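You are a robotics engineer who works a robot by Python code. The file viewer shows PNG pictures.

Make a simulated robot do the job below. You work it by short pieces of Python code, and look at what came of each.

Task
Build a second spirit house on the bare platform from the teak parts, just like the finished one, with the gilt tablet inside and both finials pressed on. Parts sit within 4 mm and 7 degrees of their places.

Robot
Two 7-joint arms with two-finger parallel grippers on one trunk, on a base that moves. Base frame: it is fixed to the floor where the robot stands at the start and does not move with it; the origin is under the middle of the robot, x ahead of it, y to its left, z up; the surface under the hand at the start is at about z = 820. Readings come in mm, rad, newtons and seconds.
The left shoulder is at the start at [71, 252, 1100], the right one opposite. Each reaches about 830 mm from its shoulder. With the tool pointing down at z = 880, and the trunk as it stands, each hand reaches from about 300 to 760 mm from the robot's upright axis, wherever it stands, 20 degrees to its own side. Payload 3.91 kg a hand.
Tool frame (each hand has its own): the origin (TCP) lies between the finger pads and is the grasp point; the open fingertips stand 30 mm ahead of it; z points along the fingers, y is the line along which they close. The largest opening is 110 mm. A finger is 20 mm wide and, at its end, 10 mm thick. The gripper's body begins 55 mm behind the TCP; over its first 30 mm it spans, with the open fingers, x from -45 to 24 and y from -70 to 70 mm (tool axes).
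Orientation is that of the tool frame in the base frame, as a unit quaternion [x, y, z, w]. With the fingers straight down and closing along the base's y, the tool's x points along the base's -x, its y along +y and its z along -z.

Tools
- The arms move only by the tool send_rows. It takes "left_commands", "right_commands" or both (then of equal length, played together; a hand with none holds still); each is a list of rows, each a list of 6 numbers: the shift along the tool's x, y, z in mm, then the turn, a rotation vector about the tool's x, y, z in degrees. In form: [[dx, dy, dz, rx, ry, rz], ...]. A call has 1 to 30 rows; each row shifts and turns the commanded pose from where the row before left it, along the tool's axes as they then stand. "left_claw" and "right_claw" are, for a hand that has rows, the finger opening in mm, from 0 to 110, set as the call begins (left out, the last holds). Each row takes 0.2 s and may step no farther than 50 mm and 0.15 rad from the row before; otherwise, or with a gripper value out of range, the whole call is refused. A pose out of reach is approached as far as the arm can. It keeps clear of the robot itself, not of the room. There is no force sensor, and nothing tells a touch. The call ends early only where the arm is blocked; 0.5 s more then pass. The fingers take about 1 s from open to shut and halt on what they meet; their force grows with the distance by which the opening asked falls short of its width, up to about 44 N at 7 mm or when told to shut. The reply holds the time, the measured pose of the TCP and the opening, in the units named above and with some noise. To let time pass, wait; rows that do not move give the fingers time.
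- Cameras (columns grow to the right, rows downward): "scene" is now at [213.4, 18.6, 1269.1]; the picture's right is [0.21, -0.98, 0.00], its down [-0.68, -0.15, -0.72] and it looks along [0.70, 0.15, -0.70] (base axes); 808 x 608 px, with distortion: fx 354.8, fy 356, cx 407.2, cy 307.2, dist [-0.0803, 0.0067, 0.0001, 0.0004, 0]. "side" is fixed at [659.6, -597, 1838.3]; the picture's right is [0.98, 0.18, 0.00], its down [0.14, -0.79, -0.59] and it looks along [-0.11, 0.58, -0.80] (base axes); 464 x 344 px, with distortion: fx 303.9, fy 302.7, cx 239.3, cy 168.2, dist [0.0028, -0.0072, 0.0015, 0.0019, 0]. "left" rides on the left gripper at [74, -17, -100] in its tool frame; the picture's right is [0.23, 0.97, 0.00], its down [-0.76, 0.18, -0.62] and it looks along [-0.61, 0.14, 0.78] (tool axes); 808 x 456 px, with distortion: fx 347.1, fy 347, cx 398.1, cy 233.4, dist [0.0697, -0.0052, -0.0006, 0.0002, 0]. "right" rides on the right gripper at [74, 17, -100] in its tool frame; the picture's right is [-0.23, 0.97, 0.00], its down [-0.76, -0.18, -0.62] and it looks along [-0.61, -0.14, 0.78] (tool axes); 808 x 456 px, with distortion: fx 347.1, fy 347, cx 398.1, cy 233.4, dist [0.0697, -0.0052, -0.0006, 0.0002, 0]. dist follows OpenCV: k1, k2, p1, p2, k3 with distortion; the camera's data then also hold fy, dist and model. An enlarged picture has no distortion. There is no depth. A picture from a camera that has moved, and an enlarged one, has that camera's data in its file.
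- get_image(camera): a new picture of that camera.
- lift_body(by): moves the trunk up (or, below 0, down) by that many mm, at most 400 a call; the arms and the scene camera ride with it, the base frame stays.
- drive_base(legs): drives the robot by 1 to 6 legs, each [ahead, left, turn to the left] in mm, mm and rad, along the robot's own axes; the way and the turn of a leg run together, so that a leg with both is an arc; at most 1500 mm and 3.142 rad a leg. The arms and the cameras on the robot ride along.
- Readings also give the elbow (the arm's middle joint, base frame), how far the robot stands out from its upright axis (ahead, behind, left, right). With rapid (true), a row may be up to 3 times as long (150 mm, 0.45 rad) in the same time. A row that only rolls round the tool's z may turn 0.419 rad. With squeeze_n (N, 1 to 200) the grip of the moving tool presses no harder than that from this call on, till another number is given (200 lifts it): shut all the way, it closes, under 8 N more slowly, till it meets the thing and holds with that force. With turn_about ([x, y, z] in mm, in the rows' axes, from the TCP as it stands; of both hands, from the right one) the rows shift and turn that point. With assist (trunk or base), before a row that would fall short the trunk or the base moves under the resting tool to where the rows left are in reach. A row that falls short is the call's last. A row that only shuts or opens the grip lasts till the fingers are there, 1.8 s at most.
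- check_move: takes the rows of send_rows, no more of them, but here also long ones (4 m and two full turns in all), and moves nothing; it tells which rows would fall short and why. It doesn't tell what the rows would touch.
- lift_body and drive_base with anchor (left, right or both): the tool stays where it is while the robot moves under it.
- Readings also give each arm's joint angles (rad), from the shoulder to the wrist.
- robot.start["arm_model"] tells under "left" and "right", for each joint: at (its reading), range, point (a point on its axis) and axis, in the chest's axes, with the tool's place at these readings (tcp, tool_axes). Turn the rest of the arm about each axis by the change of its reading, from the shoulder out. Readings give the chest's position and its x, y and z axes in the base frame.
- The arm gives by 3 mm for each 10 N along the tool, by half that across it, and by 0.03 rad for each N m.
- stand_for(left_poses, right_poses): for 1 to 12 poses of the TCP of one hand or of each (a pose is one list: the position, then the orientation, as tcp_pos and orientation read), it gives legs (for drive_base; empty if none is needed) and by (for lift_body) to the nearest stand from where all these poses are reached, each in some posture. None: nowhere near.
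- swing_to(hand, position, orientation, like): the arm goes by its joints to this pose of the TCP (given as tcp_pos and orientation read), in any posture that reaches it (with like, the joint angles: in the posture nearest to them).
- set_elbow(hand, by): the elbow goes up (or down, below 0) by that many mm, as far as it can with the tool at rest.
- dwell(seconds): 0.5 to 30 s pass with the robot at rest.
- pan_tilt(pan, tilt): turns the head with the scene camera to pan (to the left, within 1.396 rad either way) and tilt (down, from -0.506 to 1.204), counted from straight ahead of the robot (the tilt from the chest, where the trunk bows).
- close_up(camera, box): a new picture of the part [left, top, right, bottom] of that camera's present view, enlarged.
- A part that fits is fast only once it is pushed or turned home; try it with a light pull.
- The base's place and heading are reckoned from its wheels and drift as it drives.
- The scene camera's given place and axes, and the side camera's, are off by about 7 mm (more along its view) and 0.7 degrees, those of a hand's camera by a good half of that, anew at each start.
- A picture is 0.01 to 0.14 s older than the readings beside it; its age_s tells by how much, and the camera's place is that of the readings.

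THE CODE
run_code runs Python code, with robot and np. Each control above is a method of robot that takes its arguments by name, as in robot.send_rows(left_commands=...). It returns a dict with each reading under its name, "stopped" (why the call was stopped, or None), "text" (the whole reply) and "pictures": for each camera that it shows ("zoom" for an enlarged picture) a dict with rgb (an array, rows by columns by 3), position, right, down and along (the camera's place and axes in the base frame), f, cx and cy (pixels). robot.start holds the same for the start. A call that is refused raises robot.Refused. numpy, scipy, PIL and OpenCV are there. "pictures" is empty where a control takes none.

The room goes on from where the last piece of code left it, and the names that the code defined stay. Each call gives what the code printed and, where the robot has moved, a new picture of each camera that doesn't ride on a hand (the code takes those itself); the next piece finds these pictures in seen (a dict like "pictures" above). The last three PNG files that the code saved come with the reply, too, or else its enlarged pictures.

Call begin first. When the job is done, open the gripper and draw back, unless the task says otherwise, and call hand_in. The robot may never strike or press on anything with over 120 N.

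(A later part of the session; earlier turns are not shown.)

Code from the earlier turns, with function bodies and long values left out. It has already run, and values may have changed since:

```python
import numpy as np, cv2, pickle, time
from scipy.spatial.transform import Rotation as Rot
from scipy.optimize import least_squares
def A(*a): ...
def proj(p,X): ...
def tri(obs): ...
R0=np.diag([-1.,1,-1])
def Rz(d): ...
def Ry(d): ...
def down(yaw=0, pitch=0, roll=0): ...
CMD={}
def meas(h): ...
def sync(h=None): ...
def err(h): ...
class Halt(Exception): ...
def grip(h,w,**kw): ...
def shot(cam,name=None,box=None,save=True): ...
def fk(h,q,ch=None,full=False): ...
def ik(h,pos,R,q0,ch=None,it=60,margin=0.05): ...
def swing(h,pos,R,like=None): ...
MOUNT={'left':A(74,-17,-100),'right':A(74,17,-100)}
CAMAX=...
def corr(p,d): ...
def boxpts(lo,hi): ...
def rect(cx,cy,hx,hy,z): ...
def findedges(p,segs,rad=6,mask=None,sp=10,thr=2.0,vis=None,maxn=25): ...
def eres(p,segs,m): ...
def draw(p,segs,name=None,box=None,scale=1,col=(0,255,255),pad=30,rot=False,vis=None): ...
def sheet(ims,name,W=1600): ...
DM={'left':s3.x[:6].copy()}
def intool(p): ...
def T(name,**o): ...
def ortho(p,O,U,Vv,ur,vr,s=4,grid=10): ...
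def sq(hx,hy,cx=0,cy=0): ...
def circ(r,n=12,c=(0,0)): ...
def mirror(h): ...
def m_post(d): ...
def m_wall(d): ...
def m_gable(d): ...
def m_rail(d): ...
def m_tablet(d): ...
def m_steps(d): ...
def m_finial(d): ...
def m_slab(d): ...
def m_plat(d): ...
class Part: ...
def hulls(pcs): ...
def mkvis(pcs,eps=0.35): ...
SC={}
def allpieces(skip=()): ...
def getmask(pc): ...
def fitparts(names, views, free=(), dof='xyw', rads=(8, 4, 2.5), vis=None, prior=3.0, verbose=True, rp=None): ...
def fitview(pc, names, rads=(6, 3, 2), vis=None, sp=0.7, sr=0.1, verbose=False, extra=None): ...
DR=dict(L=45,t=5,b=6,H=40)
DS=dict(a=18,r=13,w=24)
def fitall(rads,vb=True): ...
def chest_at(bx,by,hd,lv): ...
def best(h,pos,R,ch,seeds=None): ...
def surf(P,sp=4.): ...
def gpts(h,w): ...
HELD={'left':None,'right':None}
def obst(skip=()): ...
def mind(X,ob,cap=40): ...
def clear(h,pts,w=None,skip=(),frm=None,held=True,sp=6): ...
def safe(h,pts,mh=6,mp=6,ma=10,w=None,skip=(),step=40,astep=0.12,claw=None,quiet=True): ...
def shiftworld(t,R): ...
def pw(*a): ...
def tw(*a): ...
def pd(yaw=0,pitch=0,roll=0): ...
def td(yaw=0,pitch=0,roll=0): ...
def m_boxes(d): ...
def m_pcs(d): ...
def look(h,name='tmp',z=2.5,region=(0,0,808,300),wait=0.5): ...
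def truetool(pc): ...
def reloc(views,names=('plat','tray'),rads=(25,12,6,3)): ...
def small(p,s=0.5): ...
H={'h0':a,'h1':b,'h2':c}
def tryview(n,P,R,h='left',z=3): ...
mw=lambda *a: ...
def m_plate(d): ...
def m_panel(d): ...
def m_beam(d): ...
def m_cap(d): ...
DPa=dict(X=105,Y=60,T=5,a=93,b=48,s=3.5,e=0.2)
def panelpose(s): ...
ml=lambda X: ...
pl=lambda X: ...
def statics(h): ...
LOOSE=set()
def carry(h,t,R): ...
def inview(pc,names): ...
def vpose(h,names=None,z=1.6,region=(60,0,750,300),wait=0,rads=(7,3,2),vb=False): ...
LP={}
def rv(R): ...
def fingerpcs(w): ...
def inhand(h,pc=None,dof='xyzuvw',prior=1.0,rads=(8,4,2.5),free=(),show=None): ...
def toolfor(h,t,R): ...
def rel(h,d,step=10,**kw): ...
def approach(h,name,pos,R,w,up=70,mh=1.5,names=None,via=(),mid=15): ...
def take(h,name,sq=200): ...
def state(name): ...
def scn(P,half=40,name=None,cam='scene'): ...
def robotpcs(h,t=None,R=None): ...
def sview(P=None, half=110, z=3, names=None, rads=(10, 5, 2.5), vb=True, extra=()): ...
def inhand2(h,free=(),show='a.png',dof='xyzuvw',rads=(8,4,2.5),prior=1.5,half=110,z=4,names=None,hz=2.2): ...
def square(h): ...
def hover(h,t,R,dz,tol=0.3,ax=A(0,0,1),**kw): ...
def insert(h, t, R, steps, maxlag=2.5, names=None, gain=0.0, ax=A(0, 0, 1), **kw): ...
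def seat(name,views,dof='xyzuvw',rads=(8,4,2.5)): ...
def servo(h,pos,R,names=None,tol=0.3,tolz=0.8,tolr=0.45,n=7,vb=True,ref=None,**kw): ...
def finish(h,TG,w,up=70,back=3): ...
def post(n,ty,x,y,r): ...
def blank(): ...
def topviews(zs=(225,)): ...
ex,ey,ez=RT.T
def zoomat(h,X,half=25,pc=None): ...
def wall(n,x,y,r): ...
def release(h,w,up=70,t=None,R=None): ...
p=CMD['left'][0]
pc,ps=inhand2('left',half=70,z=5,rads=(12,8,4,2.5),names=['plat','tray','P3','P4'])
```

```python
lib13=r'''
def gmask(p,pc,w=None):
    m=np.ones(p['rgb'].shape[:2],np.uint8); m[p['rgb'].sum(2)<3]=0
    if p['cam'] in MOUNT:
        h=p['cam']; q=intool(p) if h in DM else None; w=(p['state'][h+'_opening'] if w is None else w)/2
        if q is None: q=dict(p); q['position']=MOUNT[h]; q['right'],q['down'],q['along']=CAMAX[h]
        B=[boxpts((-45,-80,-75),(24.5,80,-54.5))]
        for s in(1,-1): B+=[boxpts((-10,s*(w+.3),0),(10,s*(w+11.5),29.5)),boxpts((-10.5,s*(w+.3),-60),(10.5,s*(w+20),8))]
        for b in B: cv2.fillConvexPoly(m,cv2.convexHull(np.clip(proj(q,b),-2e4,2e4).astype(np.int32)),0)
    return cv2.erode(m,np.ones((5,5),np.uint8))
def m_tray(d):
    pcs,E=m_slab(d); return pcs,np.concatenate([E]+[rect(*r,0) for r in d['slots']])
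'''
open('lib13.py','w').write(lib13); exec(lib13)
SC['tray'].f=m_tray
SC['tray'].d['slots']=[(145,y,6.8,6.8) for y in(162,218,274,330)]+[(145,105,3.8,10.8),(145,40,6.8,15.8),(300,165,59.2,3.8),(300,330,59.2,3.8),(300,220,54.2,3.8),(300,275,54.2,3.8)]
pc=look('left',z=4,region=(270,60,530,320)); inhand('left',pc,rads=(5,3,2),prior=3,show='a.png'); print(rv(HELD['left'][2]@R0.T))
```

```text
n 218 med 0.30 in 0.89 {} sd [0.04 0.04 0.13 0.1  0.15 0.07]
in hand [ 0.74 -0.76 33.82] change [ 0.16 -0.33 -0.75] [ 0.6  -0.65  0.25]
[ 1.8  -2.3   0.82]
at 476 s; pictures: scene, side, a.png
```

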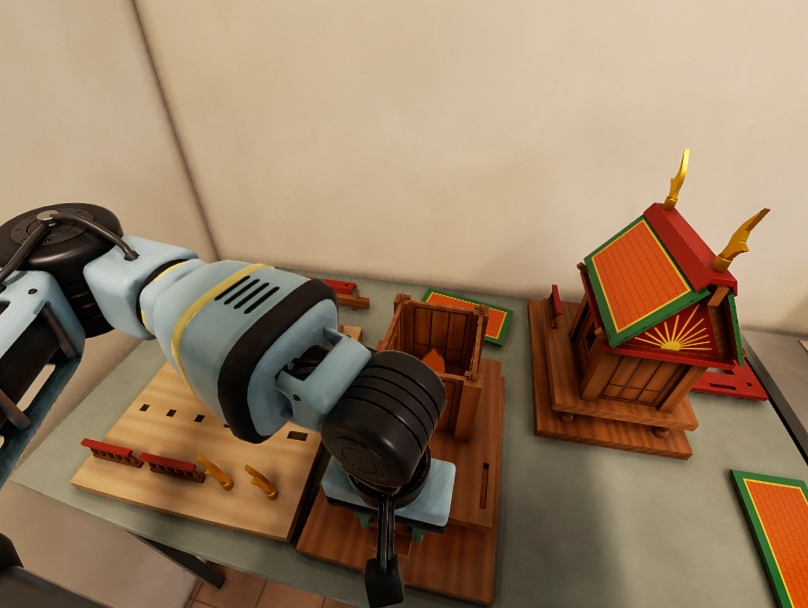

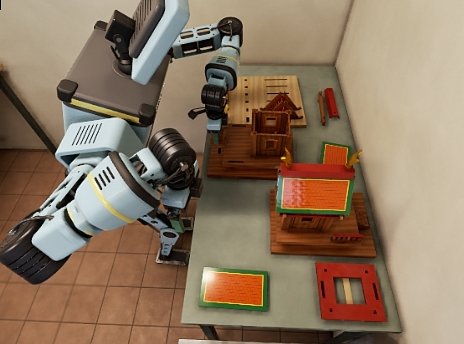

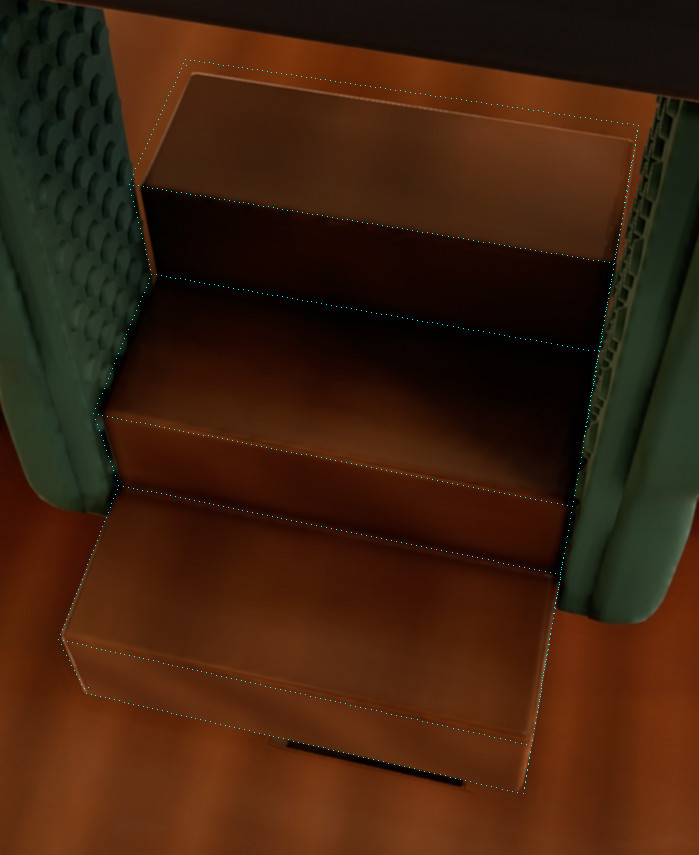

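```python
DS.update(a=17.9,r=14.1,w=23.8)
res_=[]
for z0 in(35,37,39):
  for v0 in(-1,1):
    HELD['left']=('S',A(0,0,z0),Ry(v0)@R0); inhand('left',pc,dof='xyzv',rads=(8,5,3,2),prior=3); res_.append(HELD['left']); print('   ',rv(HELD['left'][2]@R0.T))
HELD['left']=res_[3]; inhand('left',pc,rads=(2,),prior=1,show='a.png'); print(rv(HELD['left'][2]@R0.T))
```

```text
n 204 med 0.34 in 0.84 {} sd [0.05 0.02 0.08 0.12]
in hand [ 0.2   0.04 36.21] change [0.2  0.04 1.21] [0.   1.79 0.  ]
    [0.   0.79 0.  ]
 n 204 med 0.38 in 0.87 {} sd [0.05 0.02 0.08 0.12]
in hand [ 0.19  0.05 36.25] change [0.19 0.05 1.25] [ 0.   -0.13  0.  ]
    [0.   0.87 0.  ]
 n 173 med 0.37 in 0.81 {} sd [0.06 0.02 0.09 0.12]
in hand [-0.26  0.28 37.08] change [-0.26  0.28  0.08] [0.   0.76 0.  ]
    [ 0.   -0.24  0.  ]
 n 203 med 0.38 in 0.84 {} sd [0.05 0.02 0.08 0.12]
in hand [ 0.2   0.05 36.23] change [ 0.2   0.05 -0.77] [ 0.  -0.2  0. ]
    [0.  0.8 0. ]
 n 165 med 0.30 in 0.92 {} sd [0.1  0.02 0.1  0.18]
in hand [ 0.77  0.26 36.76] change [ 0.77  0.26 -2.24] [0.   2.08 0.  ]
    [0.   1.08 0.  ]
 n 165 med 0.30 in 0.92 {} sd [0.1  0.02 0.1  0.18]
in hand [ 0.77  0.26 36.76] change [ 0.77  0.26 -2.24] [0.   0.08 0.  ]
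    [0.   1.08 0.  ]
 n 205 med 0.33 in 0.85 {} sd [0.06 0.11 0.1  0.24 0.12 0.16]
in hand [ 0.23 -0.05 36.18] change [ 0.03 -0.09 -0.04] [0.22 0.04 0.08]
[0.22 0.84 0.08]
at 476 s; pictures: a.png
```

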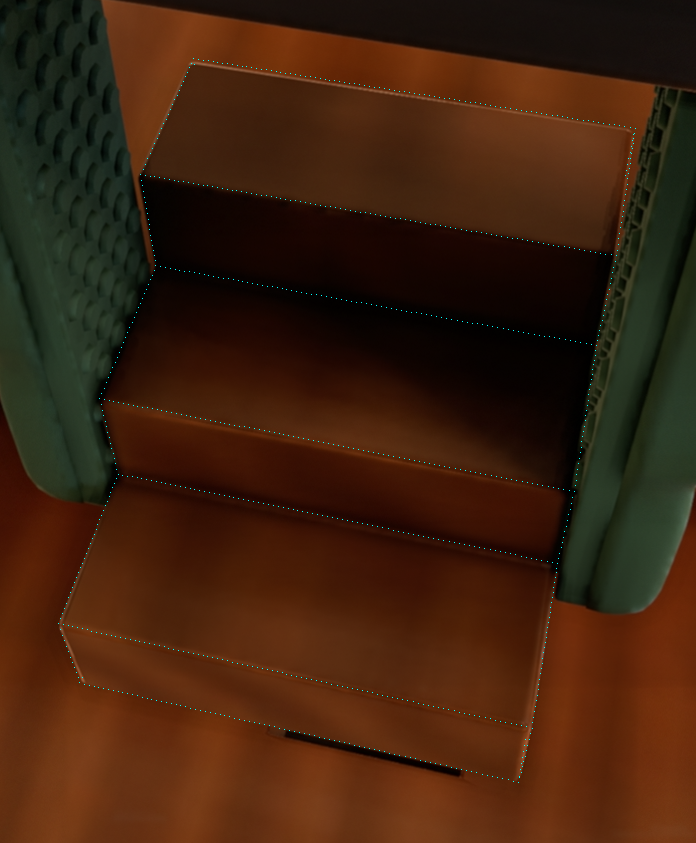

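```python
blank(); HELD['left']=('S',A(0.45,0.1,36.5),Ry(0.9)@R0)
NS=['plat','P3','P4','tray','W2']
TG=(pw(-208,0,-55.8),SC['plat'].R.copy()); off=SC['plat'].R@A(-2.5,0,0)
hover('left',TG[0]+off,TG[1],62,tol=0.7,names=NS); hover('left',TG[0]+off,TG[1],22,tol=0.7,names=NS)
hover('left',*TG,18,tol=0.3,names=NS)
ok=insert('left',*TG,[14,11,7,3,-1,-3.5],names=NS,gain=0.3); print(ok,state('S'))
sheet([small(LP['left'],0.8)],'a.png')
```

```text
servo 4 left over [-0.43 -0.35 -0.12] [ 0.03 -0.01 -0.1 ]
servo 4 left over [ 0.41 -0.58  0.07] [ 0.21 -0.41  0.03]
servo 5 left over [ 0.19  0.05 -0.13] [-0.32 -0.44  0.04]
  z 14.0 off [ 0.1  -0.41 13.32] lag -0.7 tilt [ 0.65 -0.79  0.08]
  z 11.0 off [-1.4  -0.45 11.44] lag 0.4 tilt [0.24 0.65 0.06]
  z 7.0 off [-0.39 -0.72  7.36] lag 0.4 tilt [ 0.49 -0.38  0.2 ]
  z 3.0 off [-0.41 -0.65  2.89] lag -0.1 tilt [ 0.5  -0.26  0.2 ]
  z -1.0 off [-1.39 -0.13  1.84] lag 2.8 tilt [0.32 1.37 0.16]
False (array([-209.39,   -0.13,  -53.96]), array([0.32, 1.37, 0.16]))
at 489 s; pictures: scene, side, a.png
```

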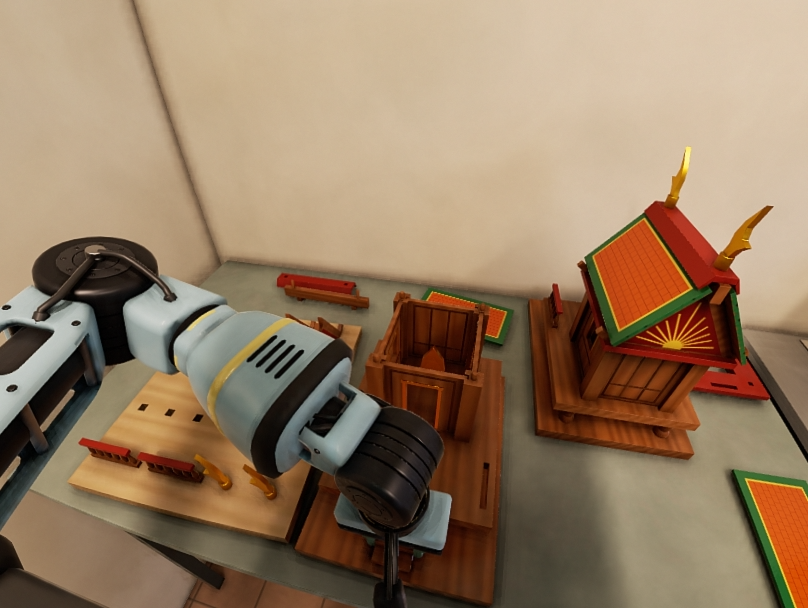

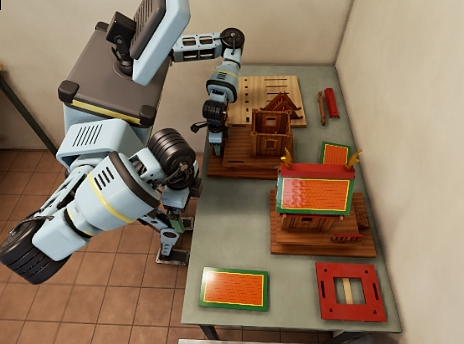

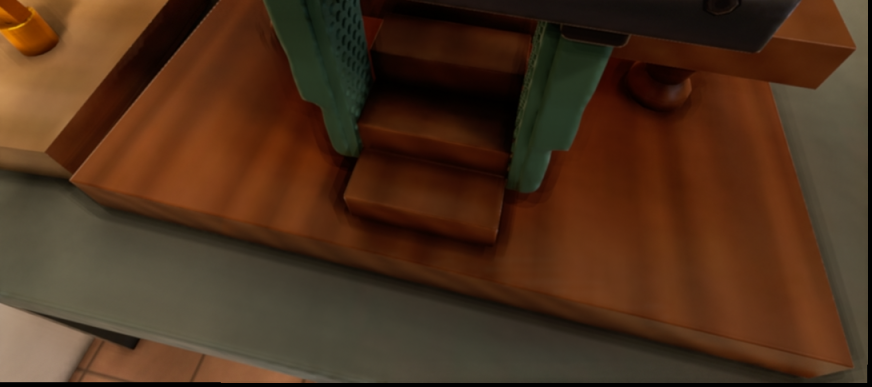

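```python
lib14=r'''
def rob(r,s): return np.sign(r)*s*np.sqrt(np.log1p((r/s)**2))
def fitview(pc,names,rads=(6,3,2),vis=None,sp=0.7,sr=0.1,verbose=False,extra=None):
    S=np.concatenate([SC[n].edges() for n in names]); vv=vis or mkvis(allpieces()); mk=getmask(pc); d=np.zeros(6)
    if '_g' not in pc: pc['_g']=cv2.GaussianBlur(pc['rgb'].astype(np.float32),(0,0),0.8)
    for rad in rads:
        m=findedges(corr(pc,d),S,rad*pc['f']/877,mk,vis=vv,sp=10)
        if m is None or len(m['I'])<8: print('fitview: too few edges'); return pc,d
        s=least_squares(lambda d:np.r_[rob(eres(corr(pc,d),S,m)*877/pc['f'],max(0.6,rad/6)),d[:3]/sp,d[3:]/sr],d); d=s.x
    r=np.abs(eres(corr(pc,d),S,m))*877/pc['f']
    if verbose or (r<1).mean()<0.55: print('view',d,'n',len(m['I']),'med %.2f in %.2f'%(np.median(r),(r<1).mean()))
    return corr(pc,d),d
'''
open('lib14.py','w').write(lib14); exec(lib14)
SC['plat'].d['bt']=22; SC['tray'].d['z0']=-22
vpose('left',NS,vb=True); print(state('S'))
rel('left',(0,0,-3)); vpose('left',NS,vb=True); print(state('S'),err('left'))
draw(LP['left'],np.concatenate([SC['plat'].edges(),SC['S'].edges(),SC['tray'].edges()]),'a.png',vis=mkvis(allpieces()),rot=True)
```

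```text
view [-0.08  0.17  1.33 -0.09  0.1  -0.17] n 68 med 0.51 in 0.75
(array([-208.99,    0.11,  -54.26]), array([ 0.23, -0.04,  0.08]))
view [-0.1   0.62 -0.13 -0.07  0.01 -0.04] n 69 med 0.48 in 0.74
(array([-208.64,    0.16,  -54.82]), array([0.29, 0.01, 0.01])) (array([0.2 , 1.3 , 6.24]), array([ 0.07,  0.81, -0.08]))
at 489 s; pictures: scene, side, a.png
```

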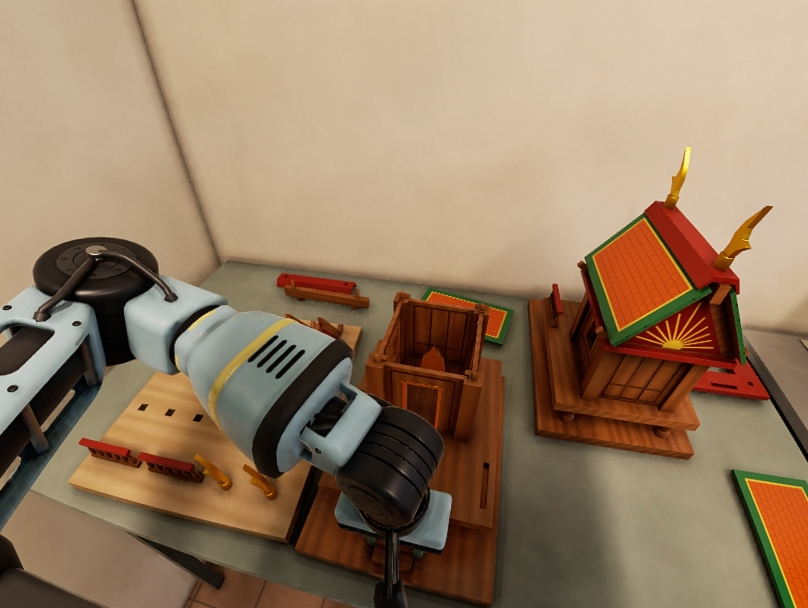

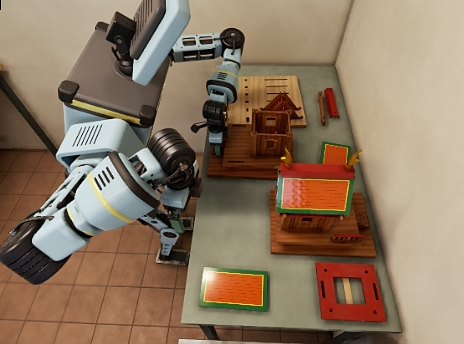

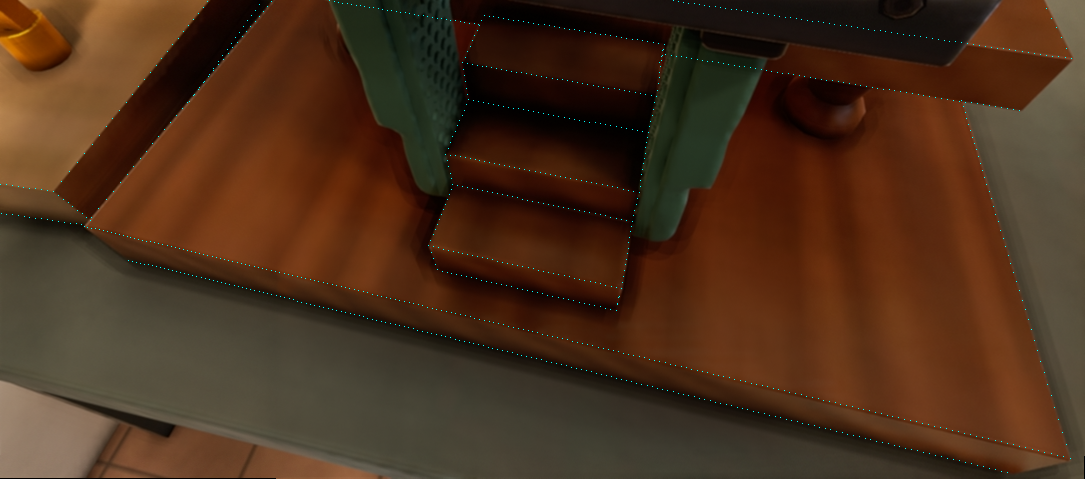

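```python
blank(); finish('left',TG,64,100,back=5)
DR.update(ten=13,tl=30,tw=3)
def railpick(n):
    p=CMD['left'][0]; P=SC[n].t+SC['tray'].R@A(0,12,33.5); SC[n].d=dict(DR,ten=0)
    approach('left',n,P,td(-90),26,up=70,via=[(A(p[0],p[1],pw(0,0,130)[2]),CMD['left'][1]),(tw(50,120,190),td(-45)),(P+[0,0,150],td(-90))])
    take('left',n); rel('left',(0,0,22),step=6); e=err('left')[0]; print(e)
    if e[2]<-4: raise Halt('held back')
    rel('left',(0,0,130),step=25); SC[n].d=DR
railpick('R1')
safe('left',[(pw(-160,120,130),pd(-45)),(pw(-160,-97,130),pd(0)),(pw(-145,-97,80),pd(0))],quiet=False)
pc,ps=inhand2('left',half=70,z=5,names=['plat','P3','P4','S','W2','Mplat'],show=None); print(rv(HELD['left'][2]@np.round(HELD['left'][2]).T))
vis=mkvis(allpieces()); p2=sview(tw(50,195,0),half=60,z=5)
sheet([draw(pc,SC['R1'].edges(),box='auto',vis=vis,rot=True),draw(ps,SC['R1'].edges(),box='auto',vis=vis),ortho(p2,tw(50,195,0),ex,ey,(-20,20),(-45,45),4)],'a.png')
```

```text
left opening 64.3 err [1.7  0.7  2.04] [0.12 0.01 0.03] left joints allow a turn about the tool's z of: [4.887, -1.222]
way in {'hand': (3.5, 'tray'), 'held': (99, None), 'arm': (42, None)}
servo 4 left over [ 0.02 -0.16 -0.52] [ 0.39 -0.08  0.33]
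opening 9.0 grip [-12.04   0.25  33.85] [-179.88    0.53    0.53]
[ 2.47 -1.12 -0.04]
left [492.5 115.1 976.8] [ 0.99 -0.71 -2.03] [-0.12  0.11  0.07] {'hand': (24.2, 'P4'), 'held': (20.8, 'P4'), 'arm': (42, None)}
view [ 0.04 -0.63  1.28  0.25 -0.09  0.02] n 320 med 0.56 in 0.73
view [-0.09  0.17  0.17 -0.02  0.   -0.01] n 91 med 0.21 in 0.74
['R1'] n 136 med 0.55 in 0.74 {} sd [0.12 0.15 0.36 0.1  0.14 0.23]
in hand [-12.68   0.05  36.31] change [-0.63 -0.2   2.46] [0.01 0.92 0.63]
[0.13 1.26 0.29]
view [ 0.13 -0.84 -0.48  0.02  0.    0.03] n 107 med 0.15 in 0.93
at 513 s; pictures: scene, side, a.png
```

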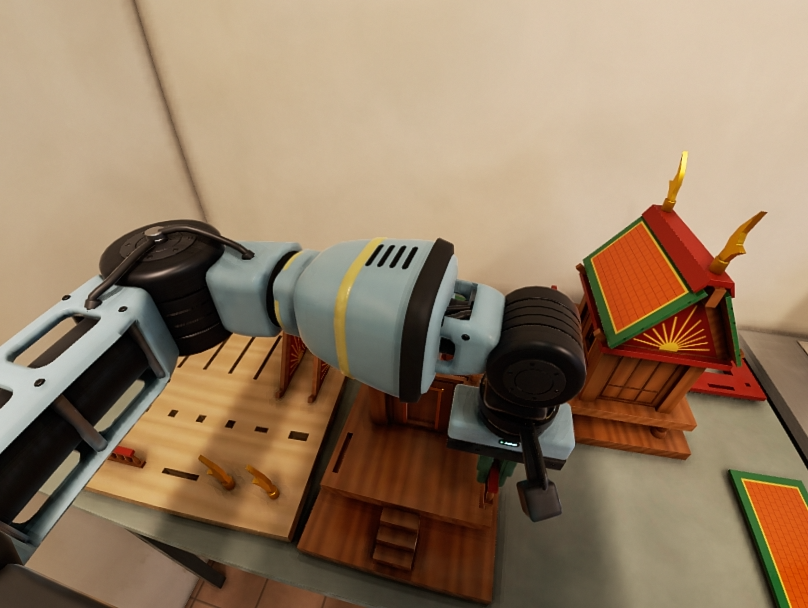

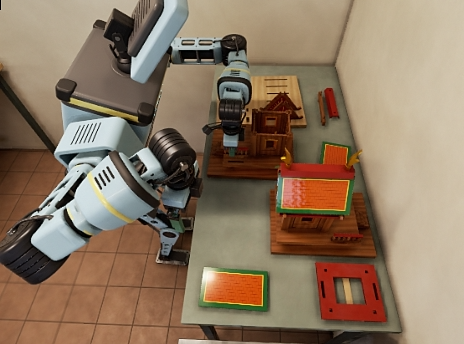

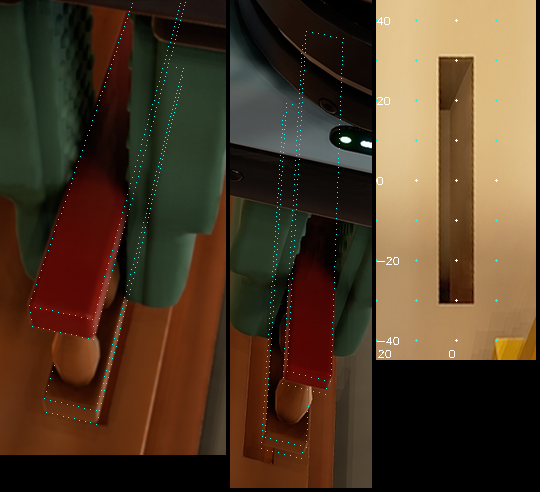

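```python
src=open('lib5.py').read(); i=src.index('def fitparts'); j=src.index('def fitview')
fp=src[i:j].replace("[eres(pc,Ss[k],m)*877/pc['f'] for k,pc,m in Ms]","[rob(eres(pc,Ss[k],m)*877/pc['f'],max(0.5,rad/6)) for k,pc,m in Ms]").replace(",loss='cauchy',f_scale=max(0.5,rad/6),max_nfev=25",",max_nfev=25").replace("(np.abs(s.fun)<1).mean()","(np.abs(s.fun)<0.63).mean()")
open('lib15.py','w').write(fp); exec(fp)
SC['tray'].d['slots']+=[(50,195,4.3,30.8)]
B0=np.round(HELD['left'][2]); pc=look('left',z=4,region=(290,30,490,300))
for z0 in(33,34,35.5):
    HELD['left']=('R1',A(-12.04,0.1,z0),B0); inhand('left',pc,dof='xyzv',rads=(4,3,2),prior=1); print('   ',rv(HELD['left'][2]@B0.T))
HELD['left']=('R1',A(-12.04,0.1,33.8),B0); inhand('left',pc,rads=(4,3,2),prior=0.5,show='a.png'); print(rv(HELD['left'][2]@B0.T))
```

```text
n 102 med 0.26 in 0.87 {} sd [0.11 0.05 0.34 0.08]
in hand [-11.88  -0.01  33.31] change [ 0.16 -0.11  0.31] [0.  0.7 0. ]
    [0.  0.7 0. ]
 n 93 med 0.19 in 0.86 {} sd [0.11 0.05 0.34 0.08]
in hand [-12.17   0.07  33.55] change [-0.13 -0.03 -0.45] [ 0. -0.  0.]
    [ 0. -0.  0.]
 n 54 med 0.29 in 0.81 {} sd [0.15 0.06 0.49 0.13]
in hand [-11.58   0.18  35.32] change [ 0.46  0.08 -0.18] [0.   0.86 0.  ]
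    [0.   0.86 0.  ]
 n 95 med 0.19 in 0.85 {} sd [0.09 0.07 0.29 0.07 0.07 0.08]
in hand [-12.13   0.05  33.39] change [-0.09 -0.05 -0.41] [-0.04 -0.04  0.04]
[-0.04 -0.04  0.04]
at 513 s; pictures: scene, side, a.png
```

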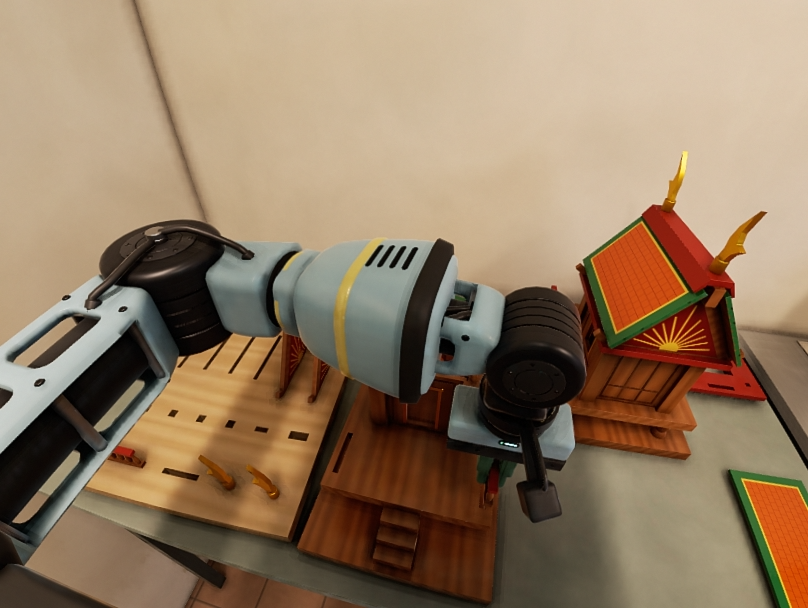

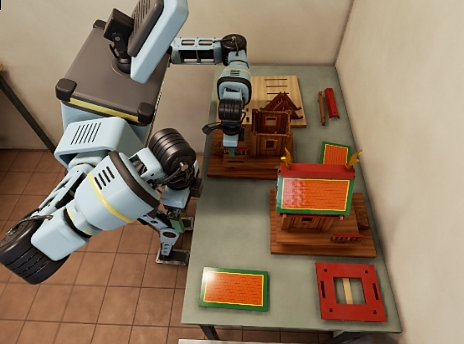

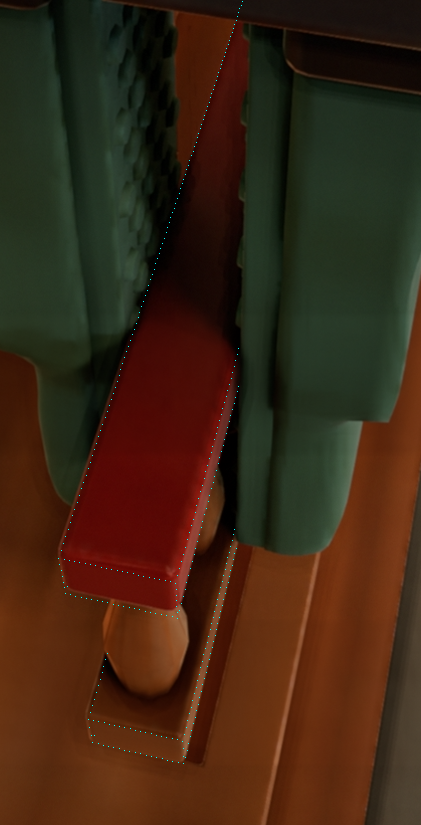

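```python
blank(); NR=['plat','P3','P4','S','W2','Mplat','tray']
def railput(n,y):
    TG=(pw(-130,y,0),SC['plat'].R@Rz(180))
    hover('left',*TG,28,tol=0.7,names=NR)
    for k in range(3):
        hover('left',*TG,16,tol=0.3,names=NR)
        insert('left',*TG,[12,9,5,1,-1,-3.5],names=NR,gain=0.3)
        if state(n)[0][2]<1.5: break
        rel('left',(0,0,8))
    else: raise Halt('not seated')
    finish('left',TG,26,90)
railput('R1',-97)
railpick('R2')
safe('left',[(tw(50,150,190),td(-60)),(pw(-160,97,130),pd(0)),(pw(-145,97,80),pd(0))],quiet=False)
pc=look('left',z=4,region=(290,30,490,300)); inhand('left',pc,rads=(4,3,2),prior=0.5)
railput('R2',97)
```

```text
servo 7 left over [ 0.05 -0.74  1.5 ] [-0.07  0.26  0.25]
servo 7 left over [-0.51  0.16  1.17] [-0.16  0.02  0.04]
  z 12.0 off [ 0.55  0.04 12.57] lag 0.6 tilt [ 0.06 -0.1  -0.02]
  z 9.0 off [ 0.16  0.12 10.87] lag 1.9 tilt [-0.15  0.35 -0.1 ]
  z 5.0 off [-1.27  0.13  7.17] lag 2.2 tilt [-0.17 -0.07  0.2 ]
  z 1.0 off [ 0.25 -0.03  1.55] lag 0.5 tilt [-0.   -0.1  -0.02]
  z -1.0 off [-0.06  0.18  1.43] lag 2.4 tilt [-0.25  0.09 -0.09]
  z -3.5 off [-0.07 -0.75  1.12] lag 4.6 tilt [-0.26 -0.48 -0.12]
left opening 26.1 err [ 0.94  1.54 -1.19] [-0.02  0.14 -0.  ] left joints allow a turn about the tool's z of: [4.538, -1.396]
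way in {'hand': (3.5, 'tray'), 'held': (99, None), 'arm': (42, None)}
servo 5 left over [-0.32 -0.2   0.2 ] [-0.07  0.06  0.  ]
opening 9.1 grip [-11.93  -0.74  32.41] [-179.92    0.03    0.1 ]
[0.34 1.29 0.63]
left [469.  310.2 978.4] [ 0.89  1.81 -0.43] [ 0.11  0.12 -0.27] {'hand': (24.2, 'P3'), 'held': (20.6, 'P3'), 'arm': (42, None)}
 n 77 med 0.29 in 0.86 {} sd [0.1  0.13 0.33 0.09 0.08 0.19]
in hand [-11.64  -0.67  32.21] change [ 0.3   0.07 -0.19] [-0.18  0.28  0.02]
servo 2 left over [-0.52 -0.14  0.66] [-0.42 -0.09 -0.15]
servo 7 left over [-0.55 -0.01 -0.3 ] [ 0.08 -0.    0.37]
  z 12.0 off [ 0.48 -0.24 11.95] lag -0.0 tilt [-0.12  0.01 -0.35]
  z 9.0 off [-0.18 -0.64  9.92] lag 0.9 tilt [-0.32 -0.04 -0.36]
  z 5.0 off [-0.88 -0.71  7.84] lag 2.8 tilt [-0.59 -0.14 -0.4 ]
servo 7 left over [ 0.32 -0.24  0.24] [0.06 0.24 0.15]
  z 12.0 off [-0.23 -0.72 12.08] lag 0.1 tilt [-0.09 -0.21 -0.16]
  z 9.0 off [ 0.06 -0.59  9.28] lag 0.3 tilt [-0.1  -0.13 -0.21]
  z 5.0 off [-0.4  -0.54  5.89] lag 0.9 tilt [-0.45 -0.25 -0.14]
  z 1.0 off [-1.14 -0.32  2.76] lag 1.8 tilt [-0.46 -0.56 -0.14]
  z -1.0 off [-0.46 -0.51  0.8 ] lag 1.8 tilt [-0.52 -0.14 -0.1 ]
  z -3.5 off [-0.46 -0.52  0.72] lag 4.2 tilt [-0.52 -0.04 -0.14]
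left opening 26.1 err [ 0.41  2.17 -1.73] [-0.25  0.21 -0.04] left joints allow a turn about the tool's z of: [4.363, -1.571]
at 569 s; pictures: scene, side, a.png
```

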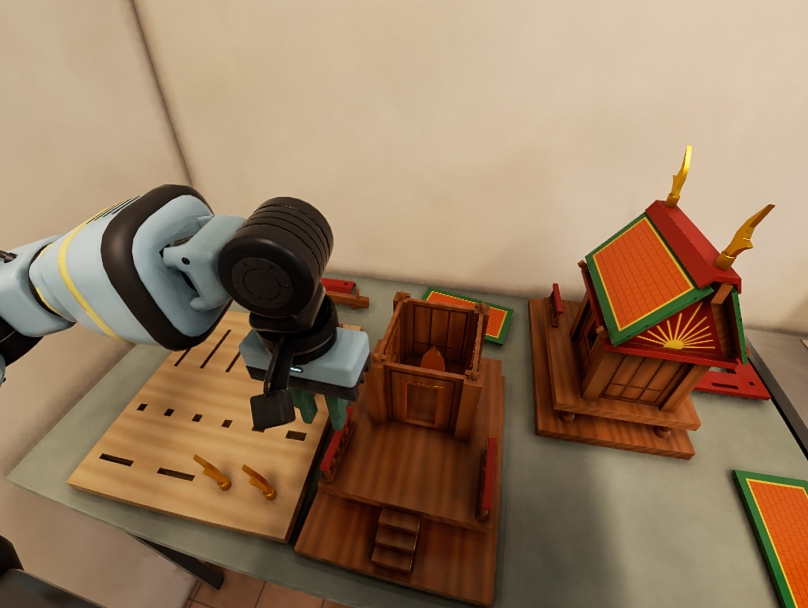

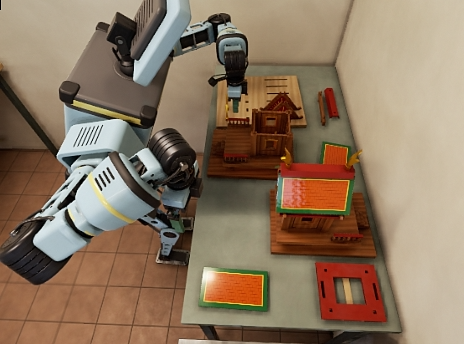

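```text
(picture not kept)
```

```python
SC['tray'].d['slots']+=[(50,305,4.3,30.8)]
VS=[]
for P,R in((pw(-215,0,130),pd(0,12)),(pw(-110,130,190),pd(-70,10)),(pw(-30,20,235),pd(0,0))):
    safe('left',[(P,R)],claw=110); VS.append(vpose('left',['plat','tray','Mplat','P1','P2','P3','P4'],z=2.5,region=(0,0,808,300),vb=True)[2])
safe('left',[(tw(100,150,280),td(0))]); ps=sview(pw(-70,0,30),half=170,z=3,names=['plat','tray','Mplat']); VS.append(ps)
vis=mkvis(allpieces()); keep={n:(SC[n].t.copy(),SC[n].R.copy()) for n in SC}
for ns in(['R1','R2'],['S'],['W1','W4'],['W2','W3'],['P1','P2','P3','P4']):
    fitparts(ns,VS,[],'xyzuvw',(4,3,2),vis=vis,prior=1,verbose=False)
    for n in ns: print(n,*state(n))
for n in('P1','P2','P3','P4'): print(n,pl(SC[n].t+SC[n].R@A(0,0,125)))
sheet([ps['rgb'][::2,::2],small(VS[2],0.4)],'a.png')
```

```text
view [ 0.56  0.46  1.1  -0.04  0.05  0.05] n 431 med 0.31 in 0.87
view [ 1.    0.46  0.36 -0.13  0.04 -0.02] n 350 med 0.33 in 0.91
view [ 1.03  0.43  1.8  -0.    0.02  0.02] n 743 med 0.35 in 0.83
view [ 0.23  0.21  0.19 -0.01  0.03 -0.01] n 635 med 0.18 in 0.91
R1 [-130.3   -96.88    0.36] [  0.41  -0.52 179.72]
R2 [-129.83   97.32    0.29] [  -0.37    0.24 -179.85]
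S [-207.99    0.05  -55.69] [ 0.44  0.04 -0.12]
W1 [ -0.35 -59.99  18.3 ] [-0.09  0.02 -0.08]
W4 [ 0.08 58.57 18.24] [-0.65  0.02 -0.38]
W2 [-64.66   1.13  17.62] [  0.33   0.31 -89.62]
W3 [66.26 -0.61 17.96] [  0.95  -0.13 -90.1 ]
P1 [ 65.8  -60.36   0.36] [-0.54  0.12 90.04]
P2 [64.9  59.86  0.04] [ -0.05   0.07 179.65]
P3 [-65.1   60.38   0.21] [  0.12   0.02 -89.73]
P4 [-65.02 -60.19  -0.1 ] [-0.09  0.05 -0.42]
P1 [ 64.61 -60.11 125.36]
P2 [ 64.75  59.76 125.04]
P3 [-65.37  60.34 125.21]
P4 [-64.91 -59.99 124.9 ]
at 578 s; pictures: scene, side, a.png
```

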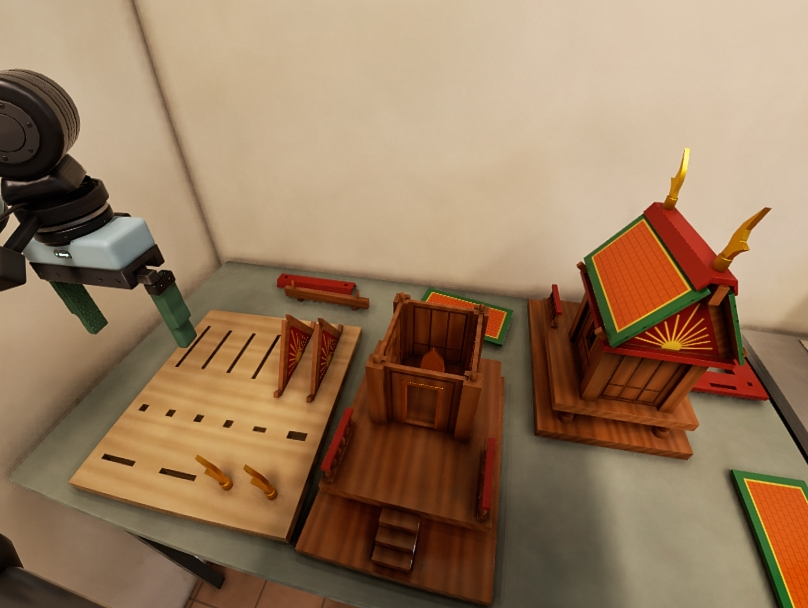

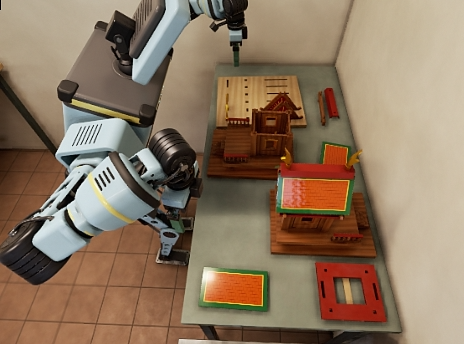

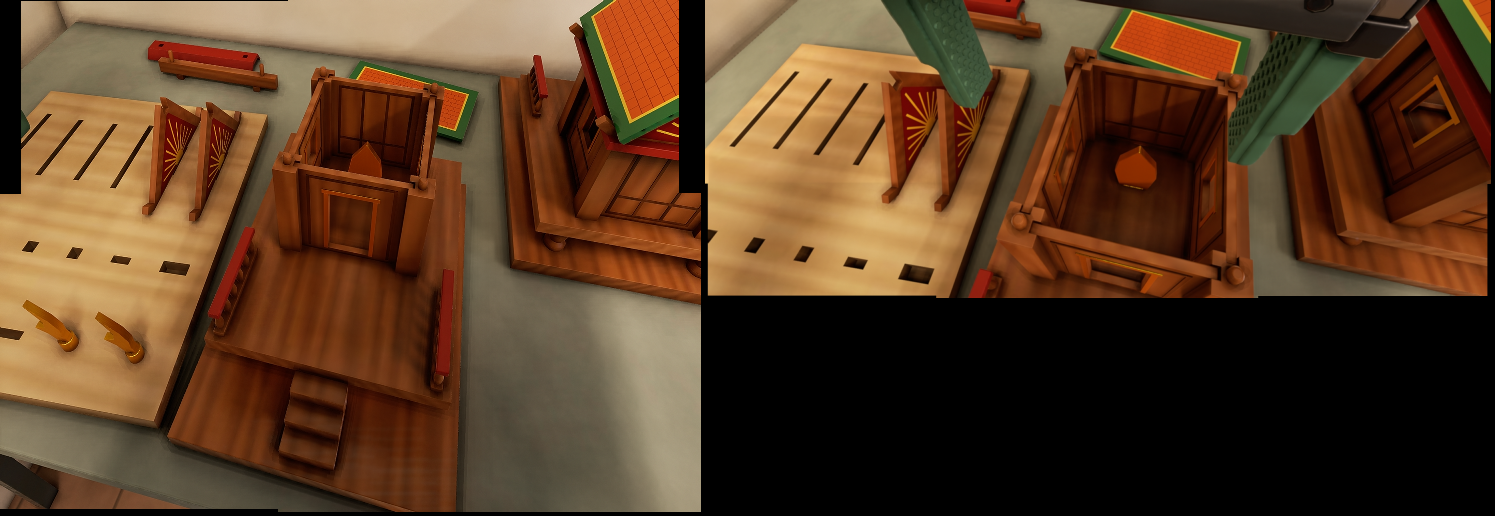

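```python
for n,(t,R) in keep.items(): SC[n].t,SC[n].R=t,R
def uv45(p,u,v,s=0.45,dy=0):
    Hh,W=p['rgb'].shape[:2]; return (W-1-(u+.5)/s+.5,Hh-1-(v-dy+.5)/s+.5)
h4,h5,h6=H['h4'],H['h5'],H['h6']
def T2(name,*o):
    X,e=tri(o); print(name,X,e.round(1)); return X
a=T2('near left',(h4,uv45(h4,37,674,dy=406)),(h5,uv45(h5,465,200)))
b=T2('near right',(h4,uv45(h4,295,698,dy=406)),(h5,uv45(h5,760,311)))
c=T2('far left',(h4,uv45(h4,133,619,dy=406)),(h5,uv45(h5,527,119)),(h6,uv45(h6,874,645,dy=406)))
print(np.linalg.norm(a-b),np.linalg.norm(a-c))
yw=np.degrees(np.arctan2(*(a-b)[1::-1])); ctr=(b+c)/2
SC['B']=Part(m_panel,DPa,ctr-[0,0,5.8],Rz(yw)); LOOSE|={'B'}
fitparts(['B'],[H[n] for n in('h1','h3','h4','h5','h6')],[],'xyzuvw',(15,8,4,2.5),prior=10,vis=mkvis(SC['B'].pieces()+SC['Mplat'].pieces())); print(SC['B'].t,Rot.from_matrix(SC['B'].R).as_euler('xyz',degrees=True))
p1=T2('pin L',(h5,uv45(h5,134,76)),(h6,uv45(h6,453,574,dy=406))); p2=T2('pin R',(h5,uv45(h5,318,113)),(h6,uv45(h6,672,657,dy=406)))
q1=T2('hole L',(h5,uv45(h5,150,71)),(h6,uv45(h6,434,536,dy=406))); q2=T2('hole R',(h5,uv45(h5,308,99)),(h6,uv45(h6,610,594,dy=406)))
sheet([draw(h4,SC['B'].edges()[:0] if 0 else SC['B'].edges()[:1],box=list(np.r_[proj(h4,SC['B'].edges().reshape(-1,3)).min(0)-30,proj(h4,SC['B'].edges().reshape(-1,3)).max(0)+30]),rot=True,scale=2),scn(SC['B'].t,38)['rgb']],'a.png',2400)
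```

```text
near left [847.33 343.56 833.22] [0.5 0.5]
near right [835.83 133.33 832.7 ] [0.1 0.1]
far left [962.71 337.57 835.96] [2.9 1.9 1.7]
210.5415047003173 115.56440871600235
['B'] n 1087 med 0.40 in 0.82 {} sd [0.06 0.02 0.04 0.02 0.03 0.03]
[900.87 235.89 829.17] [ 0.02 -0.14 86.25]
pin L [826.65 630.04 875.3 ] [0.6 0.6]
pin R [847.91 468.95 873.91] [0.8 0.8]
hole L [873.48 690.34 840.39] [0.4 0.4]
hole R [899.47 529.79 839.27] [0.5 0.5]
at 578 s; pictures: none, as the robot has not moved
```

```python
E=SC['B'].edges(); uv=proj(h4,E.reshape(-1,3)); bx=list(np.r_[uv.min(0)-30,uv.max(0)+30])
im=draw(h4,E[:0],box=bx,rot=True,scale=1.6); im=(255*(im/255.)**0.55).astype(np.uint8)
z=scn(SC['B'].t,38)['rgb']; z=(255*(z/255.)**0.6).astype(np.uint8)
s1=shot('side',box=[300,245,400,335])['rgb']; s2=shot('side',box=[190,250,290,325])['rgb']
sheet([im,z[150:480],s1,s2],'a.png',2100)
```

```text
at 578 s; pictures: a.png
```

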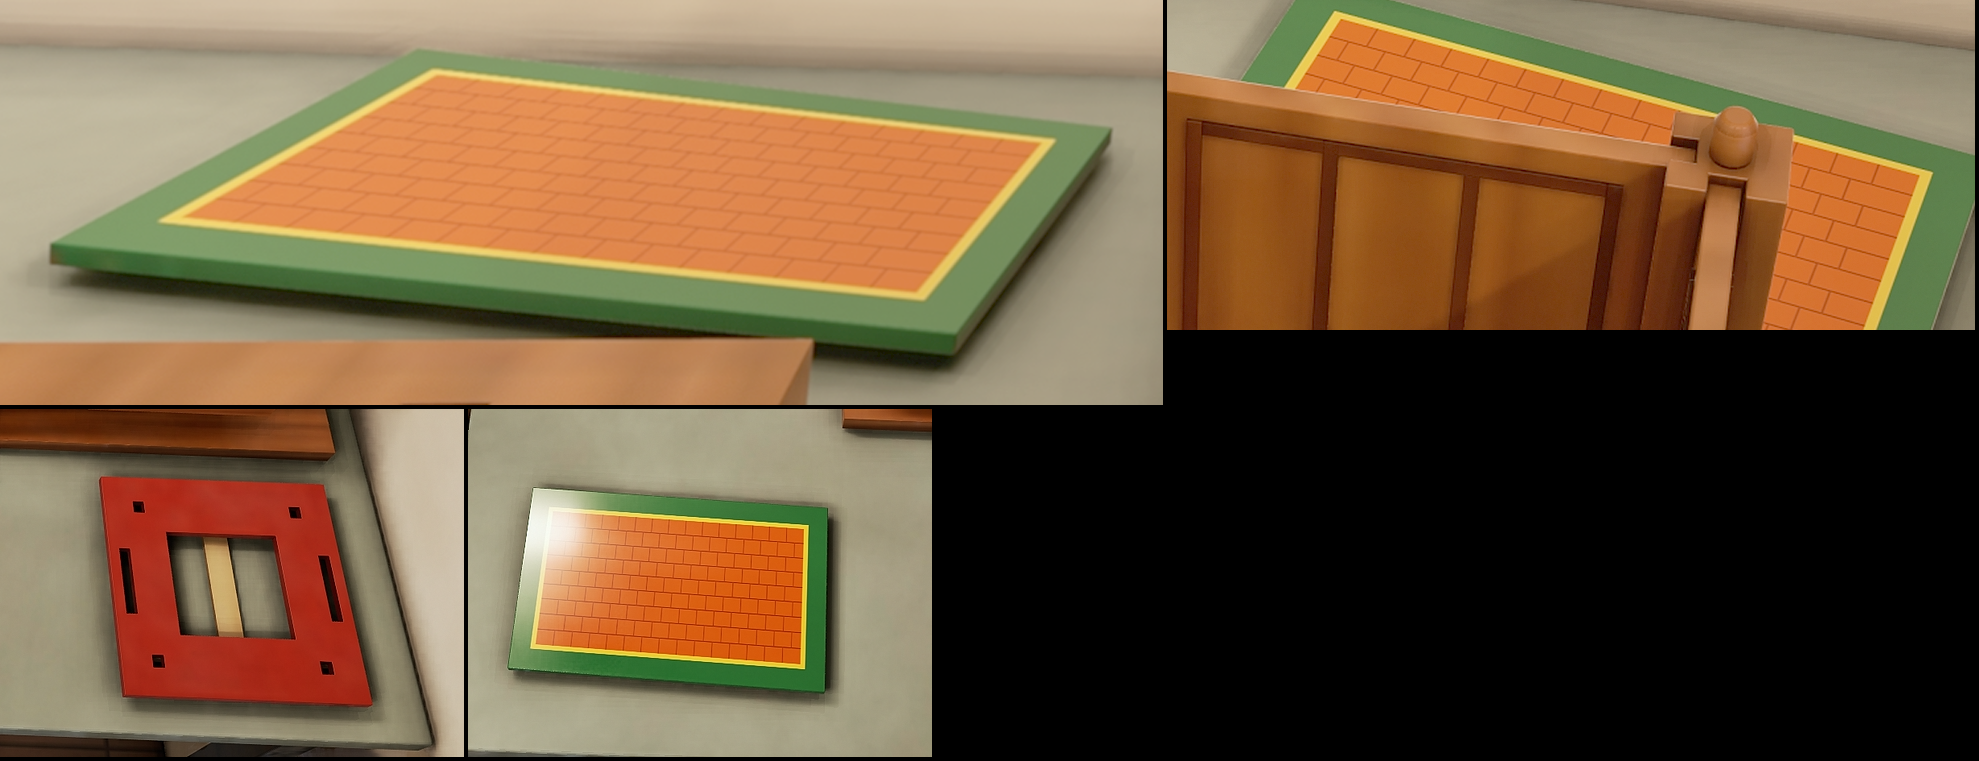

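```python
blank(); sync('right')
safe('right',[(A(400,-330,1200),down(0))],quiet=False)
q,e=ik('right',A(400,-330,1150),down(0),[2.6,1.0,-2.0,1.9,1.9,-1.6,0.87]); print(q,e,fk('right',q,full=True)[2][3])
swing('right',A(400,-330,1150),down(0),q)
DM['right']=np.zeros(6); RV={}
for n,(P,R) in dict(r0=(A(480,-80,1080),down(10,15)),r1=(A(480,60,1100),down(30,5)),r2=(A(520,-20,1080),down(75,15)),r3=(A(520,-180,1050),down(20,30))).items():
    try: safe('right',[(P,R)],mh=25); RV[n]=look('right',n,2.5)
    except Halt: pass
sheet([small(p,0.4) for p in RV.values()],'a.png')
```

```text
right [ 398.2 -331.4 1200.6] [-1.8 -1.4  0.6] [-0.23  0.    0.  ] {'hand': (40, None), 'held': (99, None), 'arm': (42, None)}
[ 2.92  1.72 -1.9   2.33  1.93 -1.96  0.89] 0.3015950681043798 [ 244.97 -474.86 1147.59]
right [ 398.7 -330.2 1150.5] [-1.3 -0.2  0.5] [-0.23  0.    0.  ] [ 1.48  2.06 -0.61  2.28  2.08 -1.79  0.54]
at 590 s; pictures: scene, side, a.png
```

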